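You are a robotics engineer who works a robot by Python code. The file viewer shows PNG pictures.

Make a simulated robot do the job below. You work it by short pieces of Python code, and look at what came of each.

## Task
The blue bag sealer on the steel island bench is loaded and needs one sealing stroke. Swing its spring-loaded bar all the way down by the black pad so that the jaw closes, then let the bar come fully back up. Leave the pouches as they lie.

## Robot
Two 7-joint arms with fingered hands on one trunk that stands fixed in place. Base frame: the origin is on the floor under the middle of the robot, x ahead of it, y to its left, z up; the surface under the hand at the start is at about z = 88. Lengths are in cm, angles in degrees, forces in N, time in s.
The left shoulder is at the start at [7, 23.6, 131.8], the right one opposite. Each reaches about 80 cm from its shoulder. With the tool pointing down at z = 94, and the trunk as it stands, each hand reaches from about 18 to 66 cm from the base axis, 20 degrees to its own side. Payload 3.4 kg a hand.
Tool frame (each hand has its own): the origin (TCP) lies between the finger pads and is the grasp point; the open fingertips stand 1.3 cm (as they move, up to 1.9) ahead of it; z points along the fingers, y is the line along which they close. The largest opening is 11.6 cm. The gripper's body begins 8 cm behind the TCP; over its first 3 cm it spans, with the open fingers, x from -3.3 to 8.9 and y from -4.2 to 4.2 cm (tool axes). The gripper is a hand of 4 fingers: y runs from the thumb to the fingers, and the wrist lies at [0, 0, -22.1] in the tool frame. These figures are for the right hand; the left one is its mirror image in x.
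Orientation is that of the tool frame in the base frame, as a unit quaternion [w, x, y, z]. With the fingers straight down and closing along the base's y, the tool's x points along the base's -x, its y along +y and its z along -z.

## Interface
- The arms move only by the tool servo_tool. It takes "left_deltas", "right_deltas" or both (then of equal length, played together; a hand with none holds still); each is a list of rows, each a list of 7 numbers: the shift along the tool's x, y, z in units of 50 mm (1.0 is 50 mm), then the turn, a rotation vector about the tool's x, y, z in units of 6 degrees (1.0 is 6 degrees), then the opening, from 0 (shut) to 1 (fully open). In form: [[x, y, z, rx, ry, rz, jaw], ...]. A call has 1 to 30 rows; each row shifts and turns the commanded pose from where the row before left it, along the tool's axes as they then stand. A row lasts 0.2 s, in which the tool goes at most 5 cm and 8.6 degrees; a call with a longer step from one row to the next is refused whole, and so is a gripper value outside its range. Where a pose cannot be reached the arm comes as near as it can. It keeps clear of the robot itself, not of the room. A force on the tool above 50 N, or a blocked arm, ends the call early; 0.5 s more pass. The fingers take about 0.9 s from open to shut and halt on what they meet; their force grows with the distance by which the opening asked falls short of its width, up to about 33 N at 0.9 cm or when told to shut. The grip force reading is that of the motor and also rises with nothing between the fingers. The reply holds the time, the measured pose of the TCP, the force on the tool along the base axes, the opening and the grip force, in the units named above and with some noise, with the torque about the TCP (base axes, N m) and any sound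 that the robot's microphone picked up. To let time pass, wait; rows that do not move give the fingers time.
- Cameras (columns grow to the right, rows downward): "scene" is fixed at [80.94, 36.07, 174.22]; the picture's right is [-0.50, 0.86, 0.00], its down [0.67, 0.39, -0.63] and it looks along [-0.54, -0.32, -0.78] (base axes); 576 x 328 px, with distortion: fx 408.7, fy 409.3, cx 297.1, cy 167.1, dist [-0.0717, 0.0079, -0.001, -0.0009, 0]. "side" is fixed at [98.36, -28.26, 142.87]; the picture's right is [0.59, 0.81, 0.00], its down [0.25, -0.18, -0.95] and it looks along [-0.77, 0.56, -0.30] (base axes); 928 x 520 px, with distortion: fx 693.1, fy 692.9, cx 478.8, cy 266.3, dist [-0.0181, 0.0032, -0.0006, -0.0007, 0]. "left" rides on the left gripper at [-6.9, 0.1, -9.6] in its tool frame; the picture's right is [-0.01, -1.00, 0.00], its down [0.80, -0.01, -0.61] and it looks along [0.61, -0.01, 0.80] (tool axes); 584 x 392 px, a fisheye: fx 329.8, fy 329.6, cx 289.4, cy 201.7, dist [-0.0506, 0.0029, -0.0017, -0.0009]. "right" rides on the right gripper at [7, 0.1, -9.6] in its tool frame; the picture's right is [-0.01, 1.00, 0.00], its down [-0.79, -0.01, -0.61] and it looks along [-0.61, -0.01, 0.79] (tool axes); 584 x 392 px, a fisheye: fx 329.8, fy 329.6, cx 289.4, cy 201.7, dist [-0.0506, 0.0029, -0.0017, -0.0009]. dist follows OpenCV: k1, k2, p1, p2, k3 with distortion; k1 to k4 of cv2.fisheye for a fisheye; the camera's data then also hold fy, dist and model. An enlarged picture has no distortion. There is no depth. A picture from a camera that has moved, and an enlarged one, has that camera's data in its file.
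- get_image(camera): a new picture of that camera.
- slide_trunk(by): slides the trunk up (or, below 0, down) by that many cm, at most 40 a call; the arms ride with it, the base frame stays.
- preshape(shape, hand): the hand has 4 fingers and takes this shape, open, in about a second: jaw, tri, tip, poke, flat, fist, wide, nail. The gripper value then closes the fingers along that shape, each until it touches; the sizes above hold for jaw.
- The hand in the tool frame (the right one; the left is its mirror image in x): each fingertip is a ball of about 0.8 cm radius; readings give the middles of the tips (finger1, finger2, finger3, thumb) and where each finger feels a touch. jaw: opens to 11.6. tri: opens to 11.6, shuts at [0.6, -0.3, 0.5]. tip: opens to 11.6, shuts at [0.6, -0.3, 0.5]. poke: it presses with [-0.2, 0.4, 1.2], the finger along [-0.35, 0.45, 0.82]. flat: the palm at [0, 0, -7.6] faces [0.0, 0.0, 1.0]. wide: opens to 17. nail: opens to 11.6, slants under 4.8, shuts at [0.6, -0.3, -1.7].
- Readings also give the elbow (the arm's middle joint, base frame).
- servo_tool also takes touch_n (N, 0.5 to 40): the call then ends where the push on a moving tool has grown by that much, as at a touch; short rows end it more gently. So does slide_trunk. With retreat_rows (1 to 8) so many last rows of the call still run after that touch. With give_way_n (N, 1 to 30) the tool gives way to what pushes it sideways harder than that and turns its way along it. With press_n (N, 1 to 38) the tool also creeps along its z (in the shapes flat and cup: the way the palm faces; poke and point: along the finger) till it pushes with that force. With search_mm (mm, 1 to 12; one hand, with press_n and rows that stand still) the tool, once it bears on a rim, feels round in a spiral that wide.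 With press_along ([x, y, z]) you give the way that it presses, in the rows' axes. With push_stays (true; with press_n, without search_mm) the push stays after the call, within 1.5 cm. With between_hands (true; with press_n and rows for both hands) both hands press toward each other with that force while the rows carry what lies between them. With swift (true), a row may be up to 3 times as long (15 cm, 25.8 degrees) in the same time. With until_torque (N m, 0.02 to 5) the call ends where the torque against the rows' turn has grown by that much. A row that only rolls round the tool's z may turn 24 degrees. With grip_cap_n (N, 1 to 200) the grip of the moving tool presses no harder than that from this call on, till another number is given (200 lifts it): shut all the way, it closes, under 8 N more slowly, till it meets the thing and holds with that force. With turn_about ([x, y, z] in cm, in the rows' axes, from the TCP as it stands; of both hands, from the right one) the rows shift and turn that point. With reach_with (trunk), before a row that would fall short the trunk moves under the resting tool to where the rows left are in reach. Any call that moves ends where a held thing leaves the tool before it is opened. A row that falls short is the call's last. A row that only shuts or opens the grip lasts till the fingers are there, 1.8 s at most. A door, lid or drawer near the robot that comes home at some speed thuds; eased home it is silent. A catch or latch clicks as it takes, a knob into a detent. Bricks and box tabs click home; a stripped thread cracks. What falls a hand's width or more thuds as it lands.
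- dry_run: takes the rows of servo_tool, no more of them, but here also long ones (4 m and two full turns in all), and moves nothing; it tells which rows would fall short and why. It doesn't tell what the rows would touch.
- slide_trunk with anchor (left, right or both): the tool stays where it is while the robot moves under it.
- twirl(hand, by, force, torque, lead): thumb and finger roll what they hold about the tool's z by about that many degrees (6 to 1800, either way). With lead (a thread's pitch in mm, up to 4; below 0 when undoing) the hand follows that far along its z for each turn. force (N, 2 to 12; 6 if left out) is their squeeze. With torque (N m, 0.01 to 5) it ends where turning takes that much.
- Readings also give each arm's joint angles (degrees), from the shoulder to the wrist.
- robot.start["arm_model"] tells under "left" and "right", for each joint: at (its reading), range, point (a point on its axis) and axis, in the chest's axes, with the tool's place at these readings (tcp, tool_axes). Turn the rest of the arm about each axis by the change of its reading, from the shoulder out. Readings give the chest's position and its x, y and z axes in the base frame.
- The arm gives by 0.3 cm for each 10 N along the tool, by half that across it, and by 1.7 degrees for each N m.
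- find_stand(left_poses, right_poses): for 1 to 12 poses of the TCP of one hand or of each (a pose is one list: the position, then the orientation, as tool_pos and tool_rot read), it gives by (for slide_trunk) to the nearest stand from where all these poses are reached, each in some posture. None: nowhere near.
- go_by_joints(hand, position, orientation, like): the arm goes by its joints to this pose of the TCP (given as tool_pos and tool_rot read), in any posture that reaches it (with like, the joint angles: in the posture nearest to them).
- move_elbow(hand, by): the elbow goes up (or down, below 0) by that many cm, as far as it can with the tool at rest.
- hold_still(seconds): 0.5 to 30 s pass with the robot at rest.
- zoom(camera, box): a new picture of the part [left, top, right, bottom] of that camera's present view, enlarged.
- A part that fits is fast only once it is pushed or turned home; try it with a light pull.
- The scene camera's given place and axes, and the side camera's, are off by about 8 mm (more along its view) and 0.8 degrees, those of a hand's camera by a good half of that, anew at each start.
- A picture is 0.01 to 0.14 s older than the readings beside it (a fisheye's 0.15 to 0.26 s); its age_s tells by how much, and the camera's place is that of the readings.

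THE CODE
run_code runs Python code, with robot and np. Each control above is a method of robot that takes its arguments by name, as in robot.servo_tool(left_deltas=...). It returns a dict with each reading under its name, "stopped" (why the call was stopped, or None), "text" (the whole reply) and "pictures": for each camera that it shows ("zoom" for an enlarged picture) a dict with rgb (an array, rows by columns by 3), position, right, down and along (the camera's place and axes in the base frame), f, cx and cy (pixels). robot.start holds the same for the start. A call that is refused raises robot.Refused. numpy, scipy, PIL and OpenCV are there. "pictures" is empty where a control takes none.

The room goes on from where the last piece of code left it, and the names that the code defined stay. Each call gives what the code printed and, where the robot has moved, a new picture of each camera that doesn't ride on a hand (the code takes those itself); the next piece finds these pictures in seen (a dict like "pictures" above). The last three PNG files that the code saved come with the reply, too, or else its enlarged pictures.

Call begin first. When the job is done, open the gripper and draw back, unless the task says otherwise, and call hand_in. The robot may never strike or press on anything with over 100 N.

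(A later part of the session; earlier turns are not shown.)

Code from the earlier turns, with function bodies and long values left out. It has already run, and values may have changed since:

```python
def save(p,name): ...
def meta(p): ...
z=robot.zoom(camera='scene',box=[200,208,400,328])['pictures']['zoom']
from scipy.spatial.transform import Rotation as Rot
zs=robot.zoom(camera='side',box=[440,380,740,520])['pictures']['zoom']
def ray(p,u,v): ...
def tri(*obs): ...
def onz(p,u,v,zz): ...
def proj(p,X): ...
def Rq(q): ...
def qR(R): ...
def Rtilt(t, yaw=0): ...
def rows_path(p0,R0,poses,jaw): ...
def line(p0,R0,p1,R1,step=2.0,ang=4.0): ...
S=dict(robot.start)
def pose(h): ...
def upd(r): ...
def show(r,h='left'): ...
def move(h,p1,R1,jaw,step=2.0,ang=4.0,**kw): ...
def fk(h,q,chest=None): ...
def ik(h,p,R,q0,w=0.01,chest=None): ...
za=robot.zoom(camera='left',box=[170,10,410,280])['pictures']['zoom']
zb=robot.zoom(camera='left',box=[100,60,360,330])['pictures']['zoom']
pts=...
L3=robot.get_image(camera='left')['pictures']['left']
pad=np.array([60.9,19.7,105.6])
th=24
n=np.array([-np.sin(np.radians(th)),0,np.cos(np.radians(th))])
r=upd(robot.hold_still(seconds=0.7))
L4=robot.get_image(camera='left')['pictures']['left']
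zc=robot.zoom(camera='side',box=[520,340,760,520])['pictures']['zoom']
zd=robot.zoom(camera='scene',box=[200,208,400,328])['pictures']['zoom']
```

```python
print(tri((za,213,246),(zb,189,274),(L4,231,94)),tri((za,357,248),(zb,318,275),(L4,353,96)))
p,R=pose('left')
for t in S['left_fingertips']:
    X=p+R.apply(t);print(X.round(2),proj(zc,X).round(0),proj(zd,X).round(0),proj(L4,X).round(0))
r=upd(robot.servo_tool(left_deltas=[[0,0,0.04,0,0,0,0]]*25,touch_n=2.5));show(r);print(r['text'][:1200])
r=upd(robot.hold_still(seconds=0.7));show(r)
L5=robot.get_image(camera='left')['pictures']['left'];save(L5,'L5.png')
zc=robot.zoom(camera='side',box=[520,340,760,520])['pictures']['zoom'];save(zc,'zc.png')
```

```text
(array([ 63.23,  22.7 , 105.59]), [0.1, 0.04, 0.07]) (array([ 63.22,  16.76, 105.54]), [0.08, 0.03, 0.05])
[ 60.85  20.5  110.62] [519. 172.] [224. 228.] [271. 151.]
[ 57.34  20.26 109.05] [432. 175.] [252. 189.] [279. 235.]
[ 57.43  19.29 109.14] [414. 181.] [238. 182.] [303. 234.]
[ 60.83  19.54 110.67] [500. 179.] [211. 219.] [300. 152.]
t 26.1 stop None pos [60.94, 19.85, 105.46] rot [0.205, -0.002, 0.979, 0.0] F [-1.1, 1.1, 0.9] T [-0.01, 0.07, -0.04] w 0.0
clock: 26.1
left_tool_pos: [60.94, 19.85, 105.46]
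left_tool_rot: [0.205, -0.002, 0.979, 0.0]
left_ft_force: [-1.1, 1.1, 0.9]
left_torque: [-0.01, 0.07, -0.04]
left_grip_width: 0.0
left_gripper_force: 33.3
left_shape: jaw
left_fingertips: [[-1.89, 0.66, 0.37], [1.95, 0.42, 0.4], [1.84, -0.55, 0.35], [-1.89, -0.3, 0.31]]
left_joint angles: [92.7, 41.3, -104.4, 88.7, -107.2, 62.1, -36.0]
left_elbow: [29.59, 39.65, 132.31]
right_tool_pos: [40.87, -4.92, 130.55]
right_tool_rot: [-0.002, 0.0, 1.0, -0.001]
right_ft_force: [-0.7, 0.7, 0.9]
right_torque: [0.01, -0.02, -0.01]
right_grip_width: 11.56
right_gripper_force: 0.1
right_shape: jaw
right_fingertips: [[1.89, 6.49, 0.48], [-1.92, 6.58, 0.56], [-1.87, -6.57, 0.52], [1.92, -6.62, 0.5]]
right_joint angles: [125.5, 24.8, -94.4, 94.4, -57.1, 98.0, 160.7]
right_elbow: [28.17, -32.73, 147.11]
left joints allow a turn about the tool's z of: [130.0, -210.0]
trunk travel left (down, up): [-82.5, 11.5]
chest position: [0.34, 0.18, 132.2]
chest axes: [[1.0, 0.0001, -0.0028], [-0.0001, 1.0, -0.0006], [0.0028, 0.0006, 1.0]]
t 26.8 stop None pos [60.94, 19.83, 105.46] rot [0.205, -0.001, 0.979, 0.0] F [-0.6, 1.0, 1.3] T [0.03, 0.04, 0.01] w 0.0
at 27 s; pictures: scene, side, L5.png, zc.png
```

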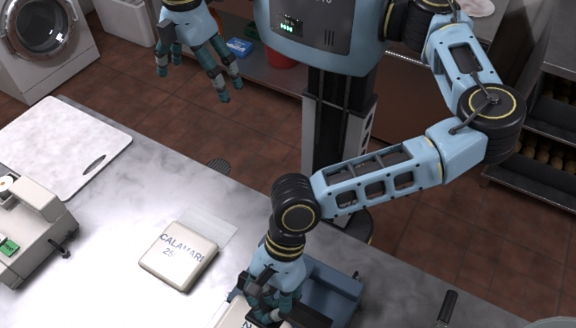

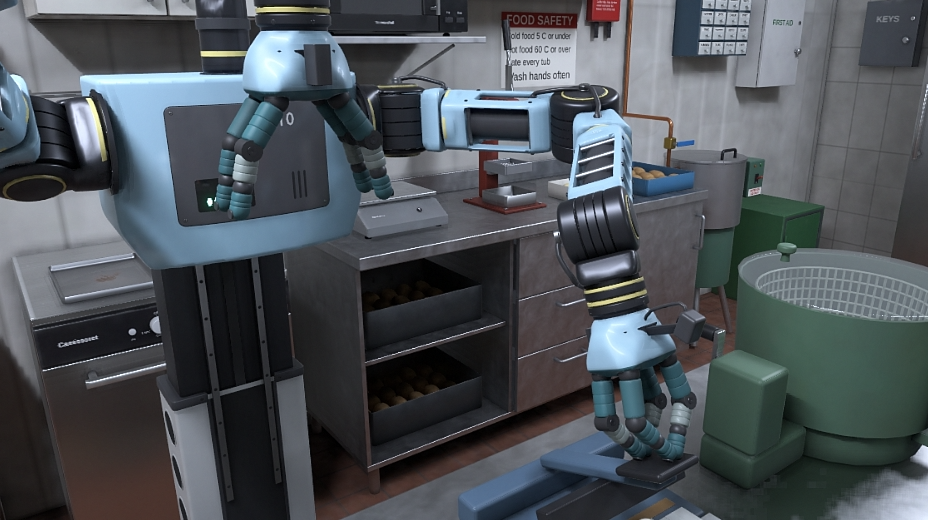

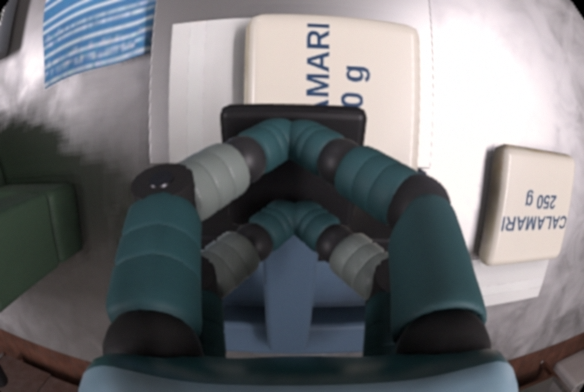

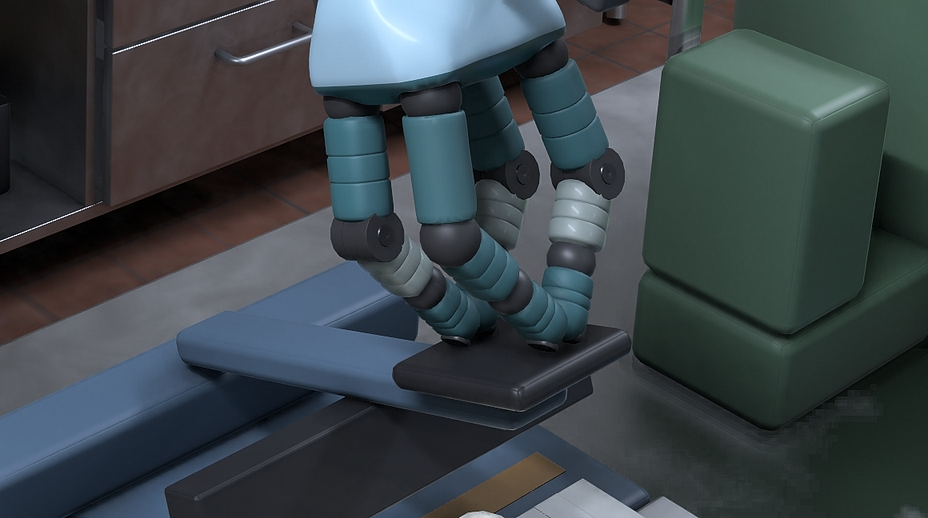

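```python
H=np.array([46.3,19.8,95.5])
pA,RA=pose('left')
def arc(a): # a = degrees further down from pA
    return H+Rot.from_euler('y',a,degrees=True).apply(pA-H), Rtilt(max(7,23.7-a))
P=[arc(a) for a in np.arange(1,25,1.0)]
rows=rows_path(pA,RA,P,0.0)
d=robot.dry_run(left_deltas=rows)['text'];print(d)
if 'fall short' not in d or 'not fall short' in d:
    r=upd(robot.servo_tool(left_deltas=rows[:10],touch_n=6));show(r)
    r=upd(robot.hold_still(seconds=0.5));show(r)
    L6=robot.get_image(camera='left')['pictures']['left'];save(L6,'L6.png')
    zc=robot.zoom(camera='side',box=[520,385,760,520])['pictures']['zoom'];save(zc,'zc.png')
    zr2=robot.zoom(camera='right',box=[350,60,510,200])['pictures']['zoom'];save(zr2,'zr2.png')
```

```text
every row is in reach
left fingertips at the last pose, as now bent (base frame): [[65.7, 20.5, 98.6], [61.9, 20.3, 98.1], [61.9, 19.4, 98.1], [65.7, 19.6, 98.7]]
t 29.5 stop None pos [62.41, 19.79, 102.9] rot [0.121, -0.001, 0.993, -0.002] F [0.7, -0.6, 2.4] T [-0.02, 0.06, -0.02] w 0.0
t 30.0 stop None pos [62.42, 19.79, 102.9] rot [0.121, -0.001, 0.993, -0.002] F [-1.4, 0.5, 2.0] T [0.0, 0.08, 0.02] w 0.0
at 30 s; pictures: scene, side, L6.png, zc.png, zr2.png
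```

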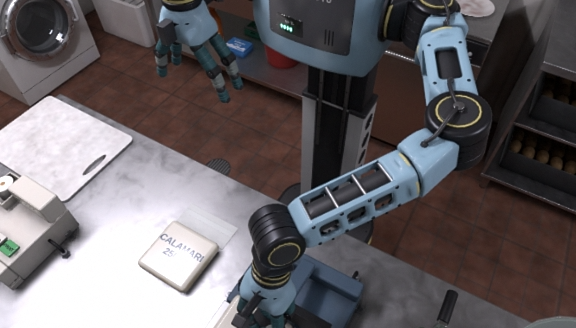

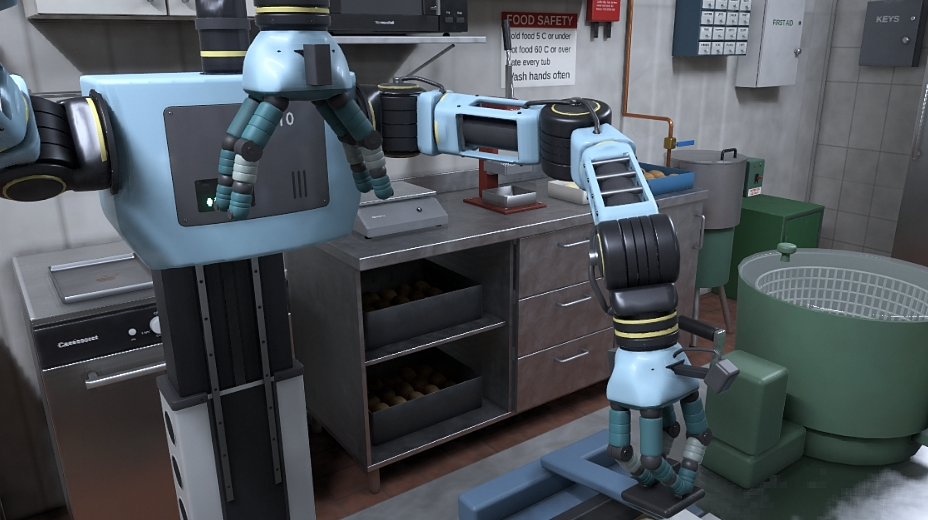

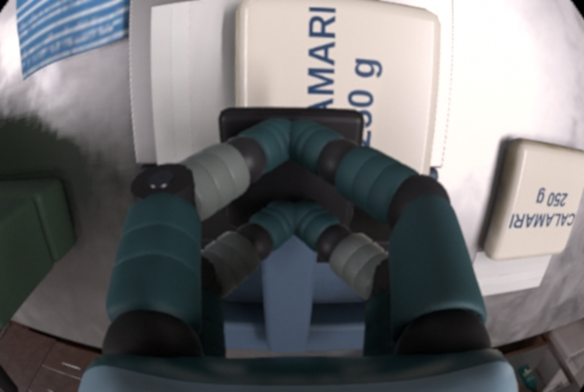

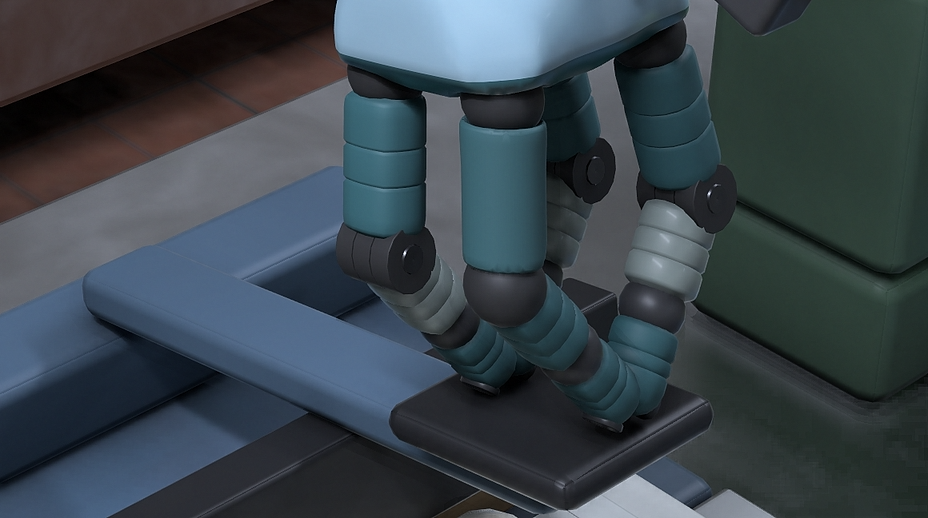

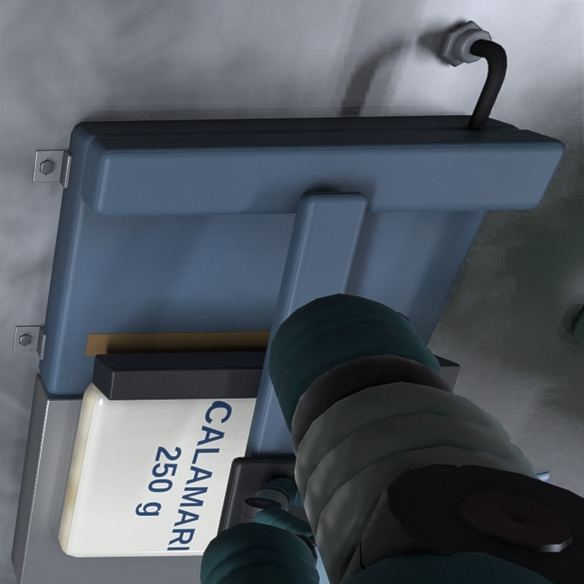

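```python
P=[arc(a) for a in np.arange(10.5,24.1,0.5)]
rows=rows_path(*arc(10),P,0.0)
r=upd(robot.servo_tool(left_deltas=rows,touch_n=6));show(r);print([l for l in r['text'].split('\n') if 'sound' in l or 'touch' in l or 'stop' in l or 'hear' in l])
r=upd(robot.hold_still(seconds=0.5));show(r);print(r['text'][:700])
L7=robot.get_image(camera='left')['pictures']['left'];save(L7,'L7.png')
zc=robot.zoom(camera='side',box=[520,385,760,520])['pictures']['zoom'];save(zc,'zc.png')
zr3=robot.zoom(camera='right',box=[350,60,510,200])['pictures']['zoom'];save(zr3,'zr3.png')
```

```text
t 35.7 stop stopped in row 26 (left hand): the force on the tool changed by as much as was asked; the commanded pose now lies on the row's line, as far along as the tool got pos [63.58, 19.79, 99.72] rot [0.063, 0.0, 0.998, -0.002] F [-0.6, 0.8, 3.5] T [0.02, 0.09, -0.01] w 0.0
['heard: thud', "stopped in row 26 (left hand): the force on the tool changed by as much as was asked; the commanded pose now lies on the row's line, as far along as the tool got"]
t 36.2 stop None pos [63.58, 19.79, 99.73] rot [0.064, 0.0, 0.998, -0.003] F [-0.2, 0.5, 2.7] T [0.01, 0.07, 0.01] w 0.0
clock: 36.2
left_tool_pos: [63.58, 19.79, 99.73]
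left_tool_rot: [0.064, 0.0, 0.998, -0.003]
left_ft_force: [-0.2, 0.5, 2.7]
left_mean force: [-0.41, 0.69, 2.89]
left_torque: [0.01, 0.07, 0.01]
left_grip_width: 0.0
left_gripper_force: 33.2
left_shape: jaw
left_fingertips: [[-1.89, 0.66, 0.37], [1.95, 0.42, 0.4], [1.84, -0.55, 0.35], [-1.89, -0.3, 0.31]]
left_joint angles: [83.9, 22.7, -100.5, 51.1, -89.9, 69.8, -60.4]
left_elbow: [33.18, 31.37, 128.69]
right_tool_pos: [40.83, -5.13, 130.61]
right_tool_rot: [-0.002, 0.0, 1.0, -0.001]
right_ft_force: [0.5, -0.5, -0.4]
right_mean force: [-0.38, -0.11, 0.18]
right_torque: [0.0, -0.01, -0.03]
right_grip_width: 11.56
right_gripper_force: 0.0
right_
at 36 s; pictures: scene, side, L7.png, zc.png, zr3.png
```

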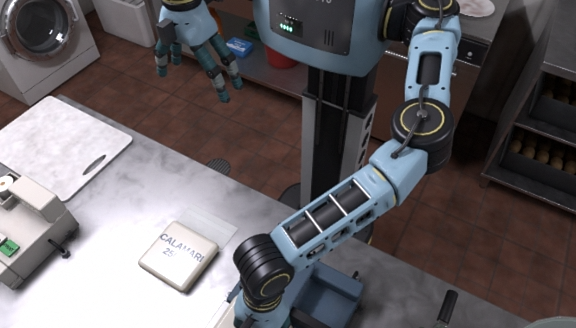

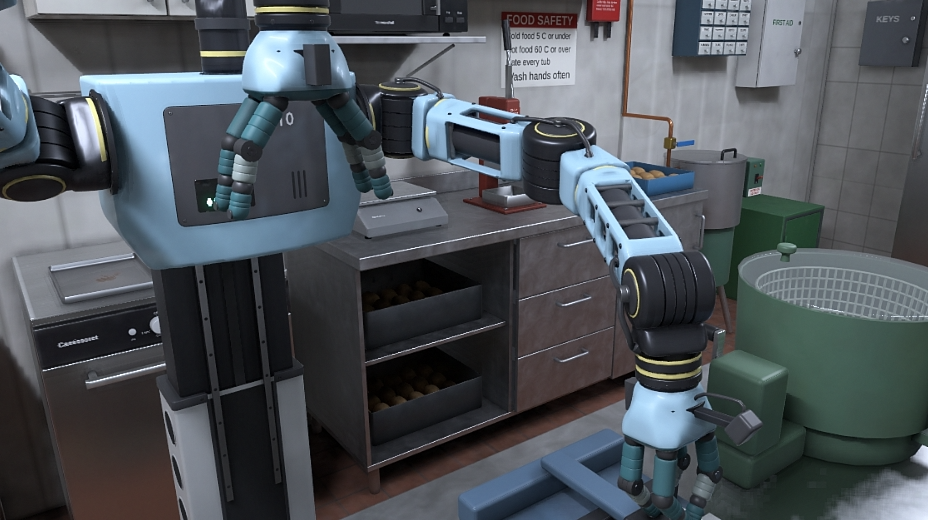

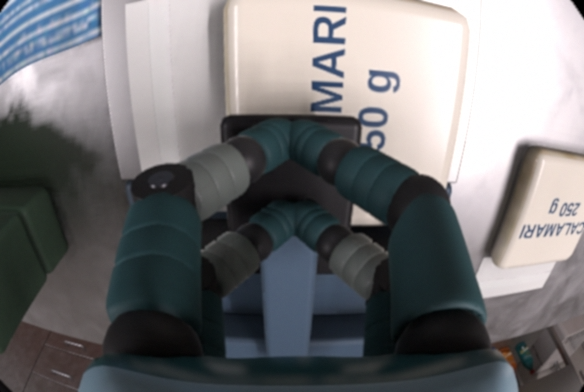

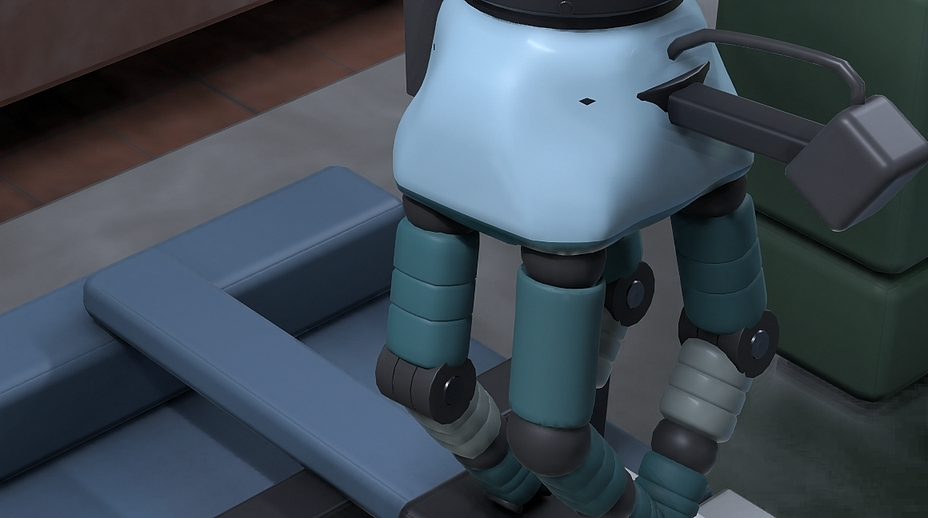

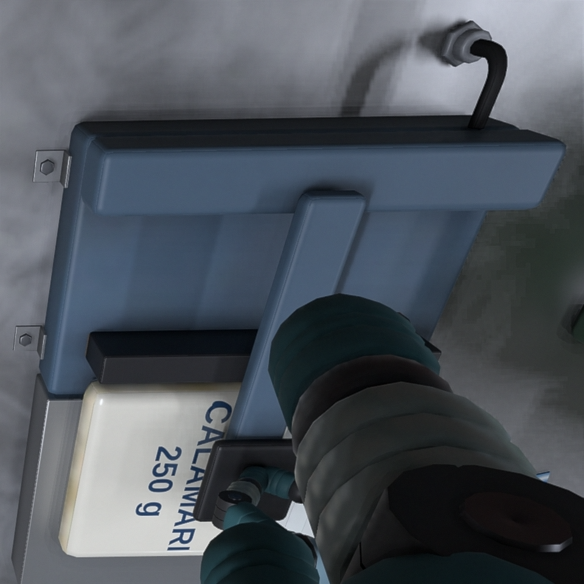

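```python
def notes(r): print([l for l in r['text'].split('\n') if any(w in l for w in('heard','touch','stopped','press','mean'))])
r=upd(robot.servo_tool(left_deltas=[[0,0,0,0,0,0,0]]*8,press_n=12));show(r);notes(r)
r=upd(robot.hold_still(seconds=0.8));show(r);notes(r)
zr4=robot.zoom(camera='right',box=[355,105,435,175])['pictures']['zoom'];save(zr4,'zr4.png')
L8=robot.get_image(camera='left')['pictures']['left'];save(L8,'L8.png')
ze=robot.zoom(camera='scene',box=[200,238,360,328])['pictures']['zoom'];save(ze,'ze.png')
```

```text
t 38.0 stop None pos [63.59, 19.78, 99.7] rot [0.062, 0.0, 0.998, -0.003] F [-0.7, 0.9, 12.8] T [0.02, 0.29, 0.0] w 0.0
['left_mean force: [-0.52, 1.32, 9.69]', 'right_mean force: [0.11, 0.08, -0.09]']
t 38.9 stop None pos [63.59, 19.78, 99.7] rot [0.062, 0.0, 0.998, -0.003] F [-0.6, 1.7, 13.1] T [-0.01, 0.26, -0.04] w 0.0
['left_mean force: [-0.41, 1.49, 13.14]', 'right_mean force: [-0.2, -0.01, 0.11]']
at 39 s; pictures: scene, side, zr4.png, L8.png, ze.png
```

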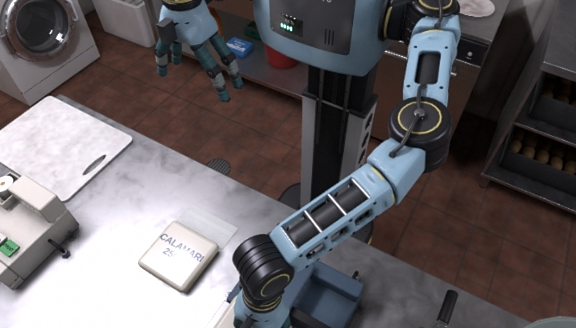

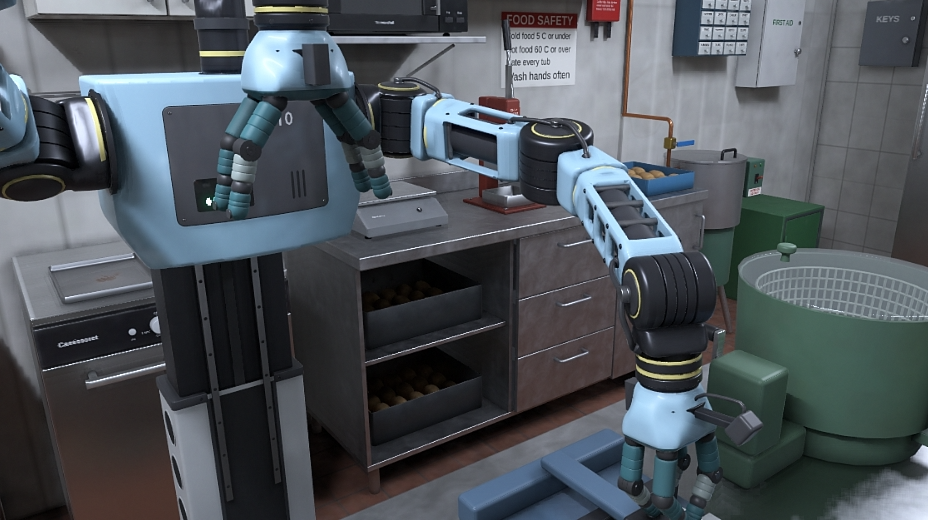

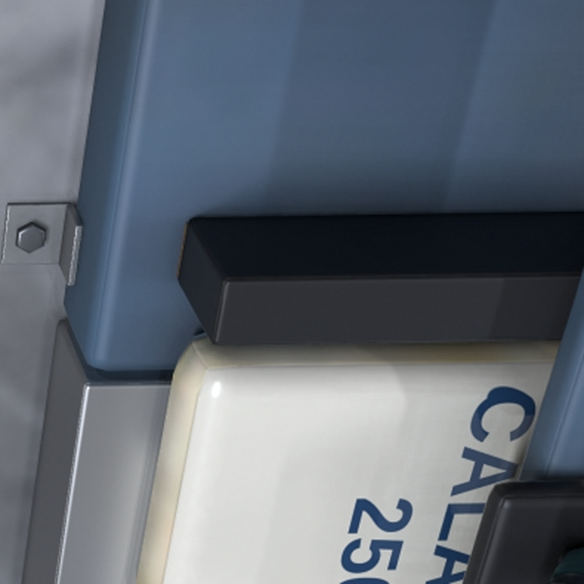

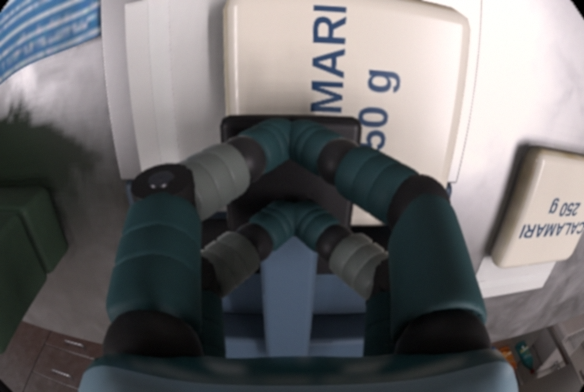

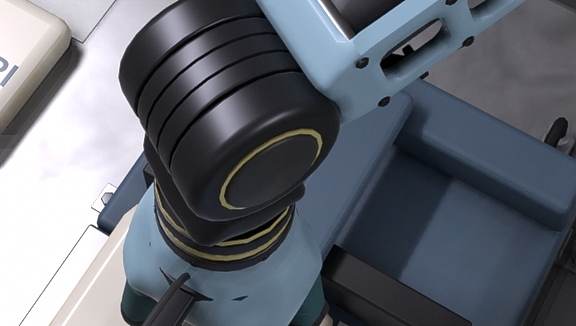

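```python
p,R=pose('left')
P=[arc(a) for a in np.arange(20,-0.1,-1.0)]
r=upd(robot.servo_tool(left_deltas=rows_path(p,R,P,0.0)));show(r);notes(r)
r=upd(robot.servo_tool(left_deltas=[[0,0,-0.05,0,0,0,0]]*14+[[0,0,-0.15,0,0,0,0]]*8));show(r);notes(r)
r=move('left',[60,19.5,120],Rtilt(20),0.0,step=1.5);notes(r)
r=upd(robot.servo_tool(left_deltas=[[0,0,0,0,0,0,1.0]]*3));r=upd(robot.hold_still(seconds=1.0));show(r);notes(r)
zf=robot.zoom(camera='left',box=[170,10,410,280])['pictures']['zoom'];save(zf,'zf.png')
zs2=robot.zoom(camera='side',box=[440,380,740,520])['pictures']['zoom'];save(zs2,'zs2.png')
```

```text
t 43.4 stop None pos [61.05, 19.89, 105.02] rot [0.208, -0.001, 0.978, 0.002] F [-0.1, 0.2, 1.2] T [0.01, -0.01, 0.01] w 0.0
[]
t 48.4 stop None pos [57.09, 19.99, 113.58] rot [0.208, -0.001, 0.978, 0.001] F [0.2, 0.2, 0.6] T [0.02, 0.01, 0.01] w 0.0
[]
t 49.9 stop None pos [59.98, 19.43, 120.03] rot [0.173, -0.001, 0.985, 0.001] F [-0.2, 0.8, 0.6] T [0.01, 0.01, 0.0] w 0.0
[]
t 52.3 stop None pos [60.03, 19.42, 120.0] rot [0.174, -0.001, 0.985, 0.001] F [-0.4, 0.3, -0.3] T [-0.02, -0.01, -0.02] w 11.55
['left_mean force: [-0.15, 0.12, -0.33]', 'right_mean force: [-0.03, -0.04, -0.15]']
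at 52 s; pictures: scene, side, zf.png, zs2.png
```

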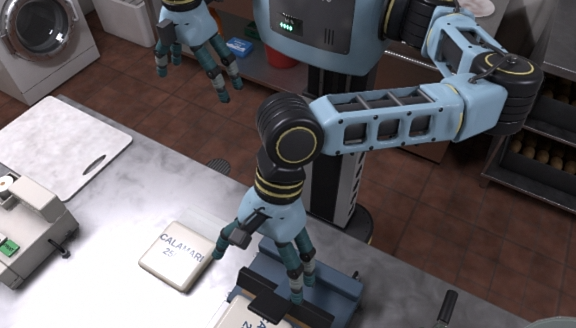

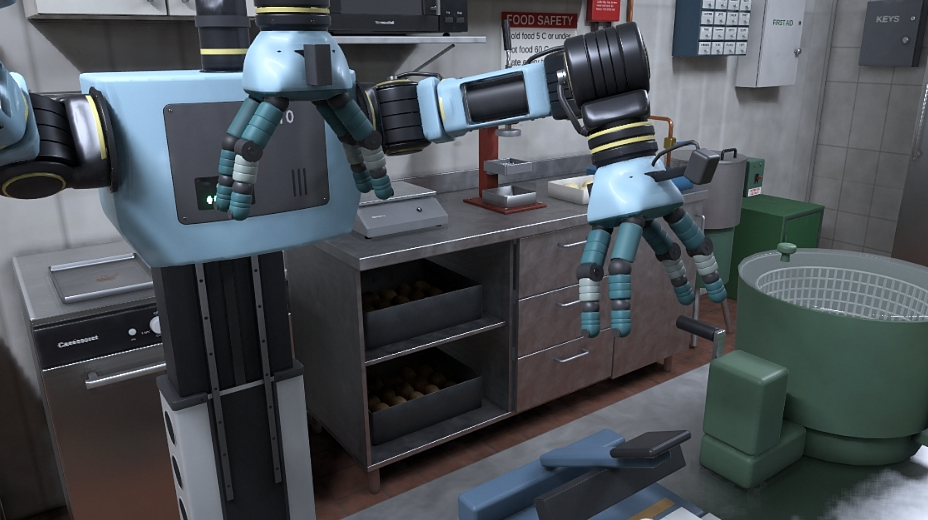

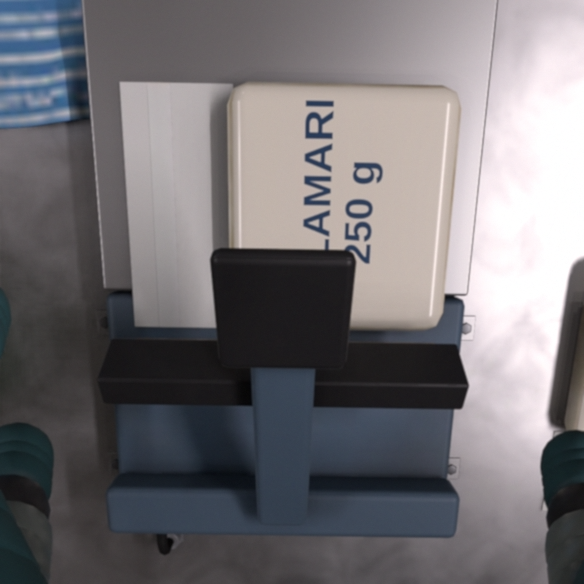

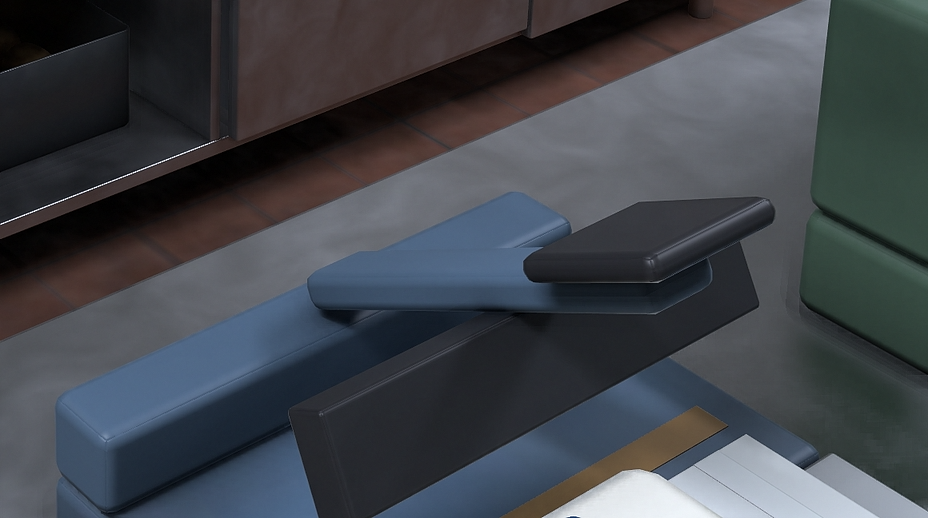

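```python
r=move('left',[48,22,127],Rtilt(20),1.0,step=2);notes(r)
z9=robot.zoom(camera='scene',box=[200,208,400,328])['pictures']['zoom'];save(z9,'z9.png')
```

```text
t 54.5 stop None pos [48.07, 22.16, 127.26] rot [0.174, -0.001, 0.985, 0.001] F [-0.1, 0.5, -0.2] T [0.03, -0.02, 0.02] w 11.55
[]
at 55 s; pictures: scene, side, z9.png
```

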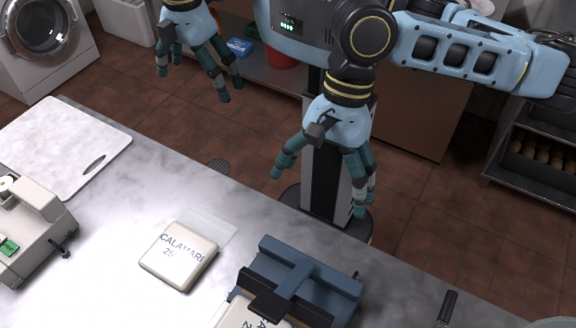

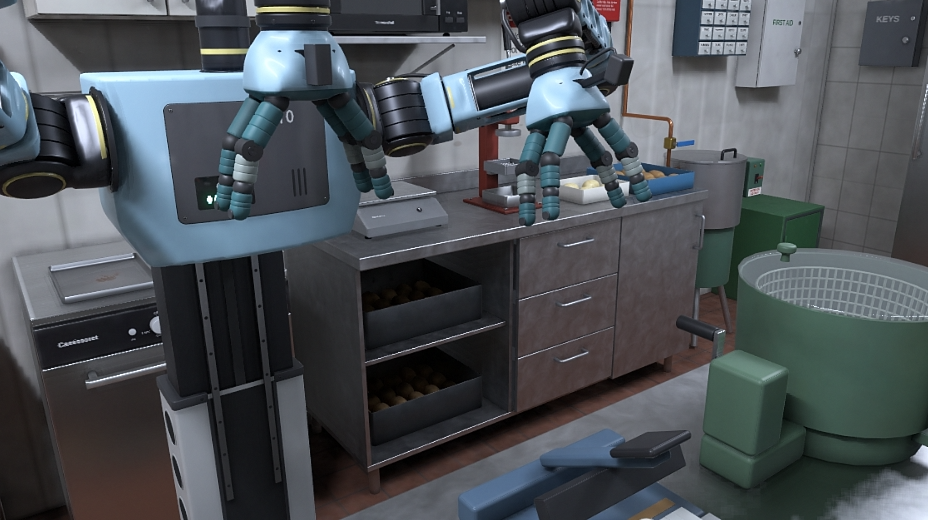

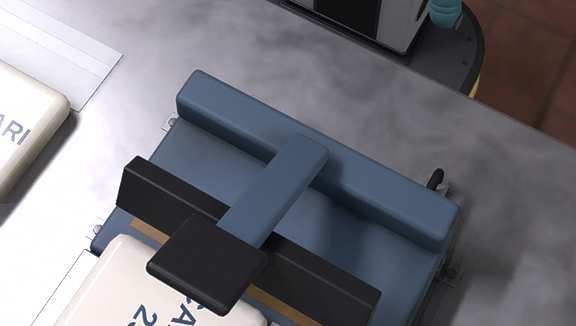

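Request:
hand_in()

```text
Handed in.
```

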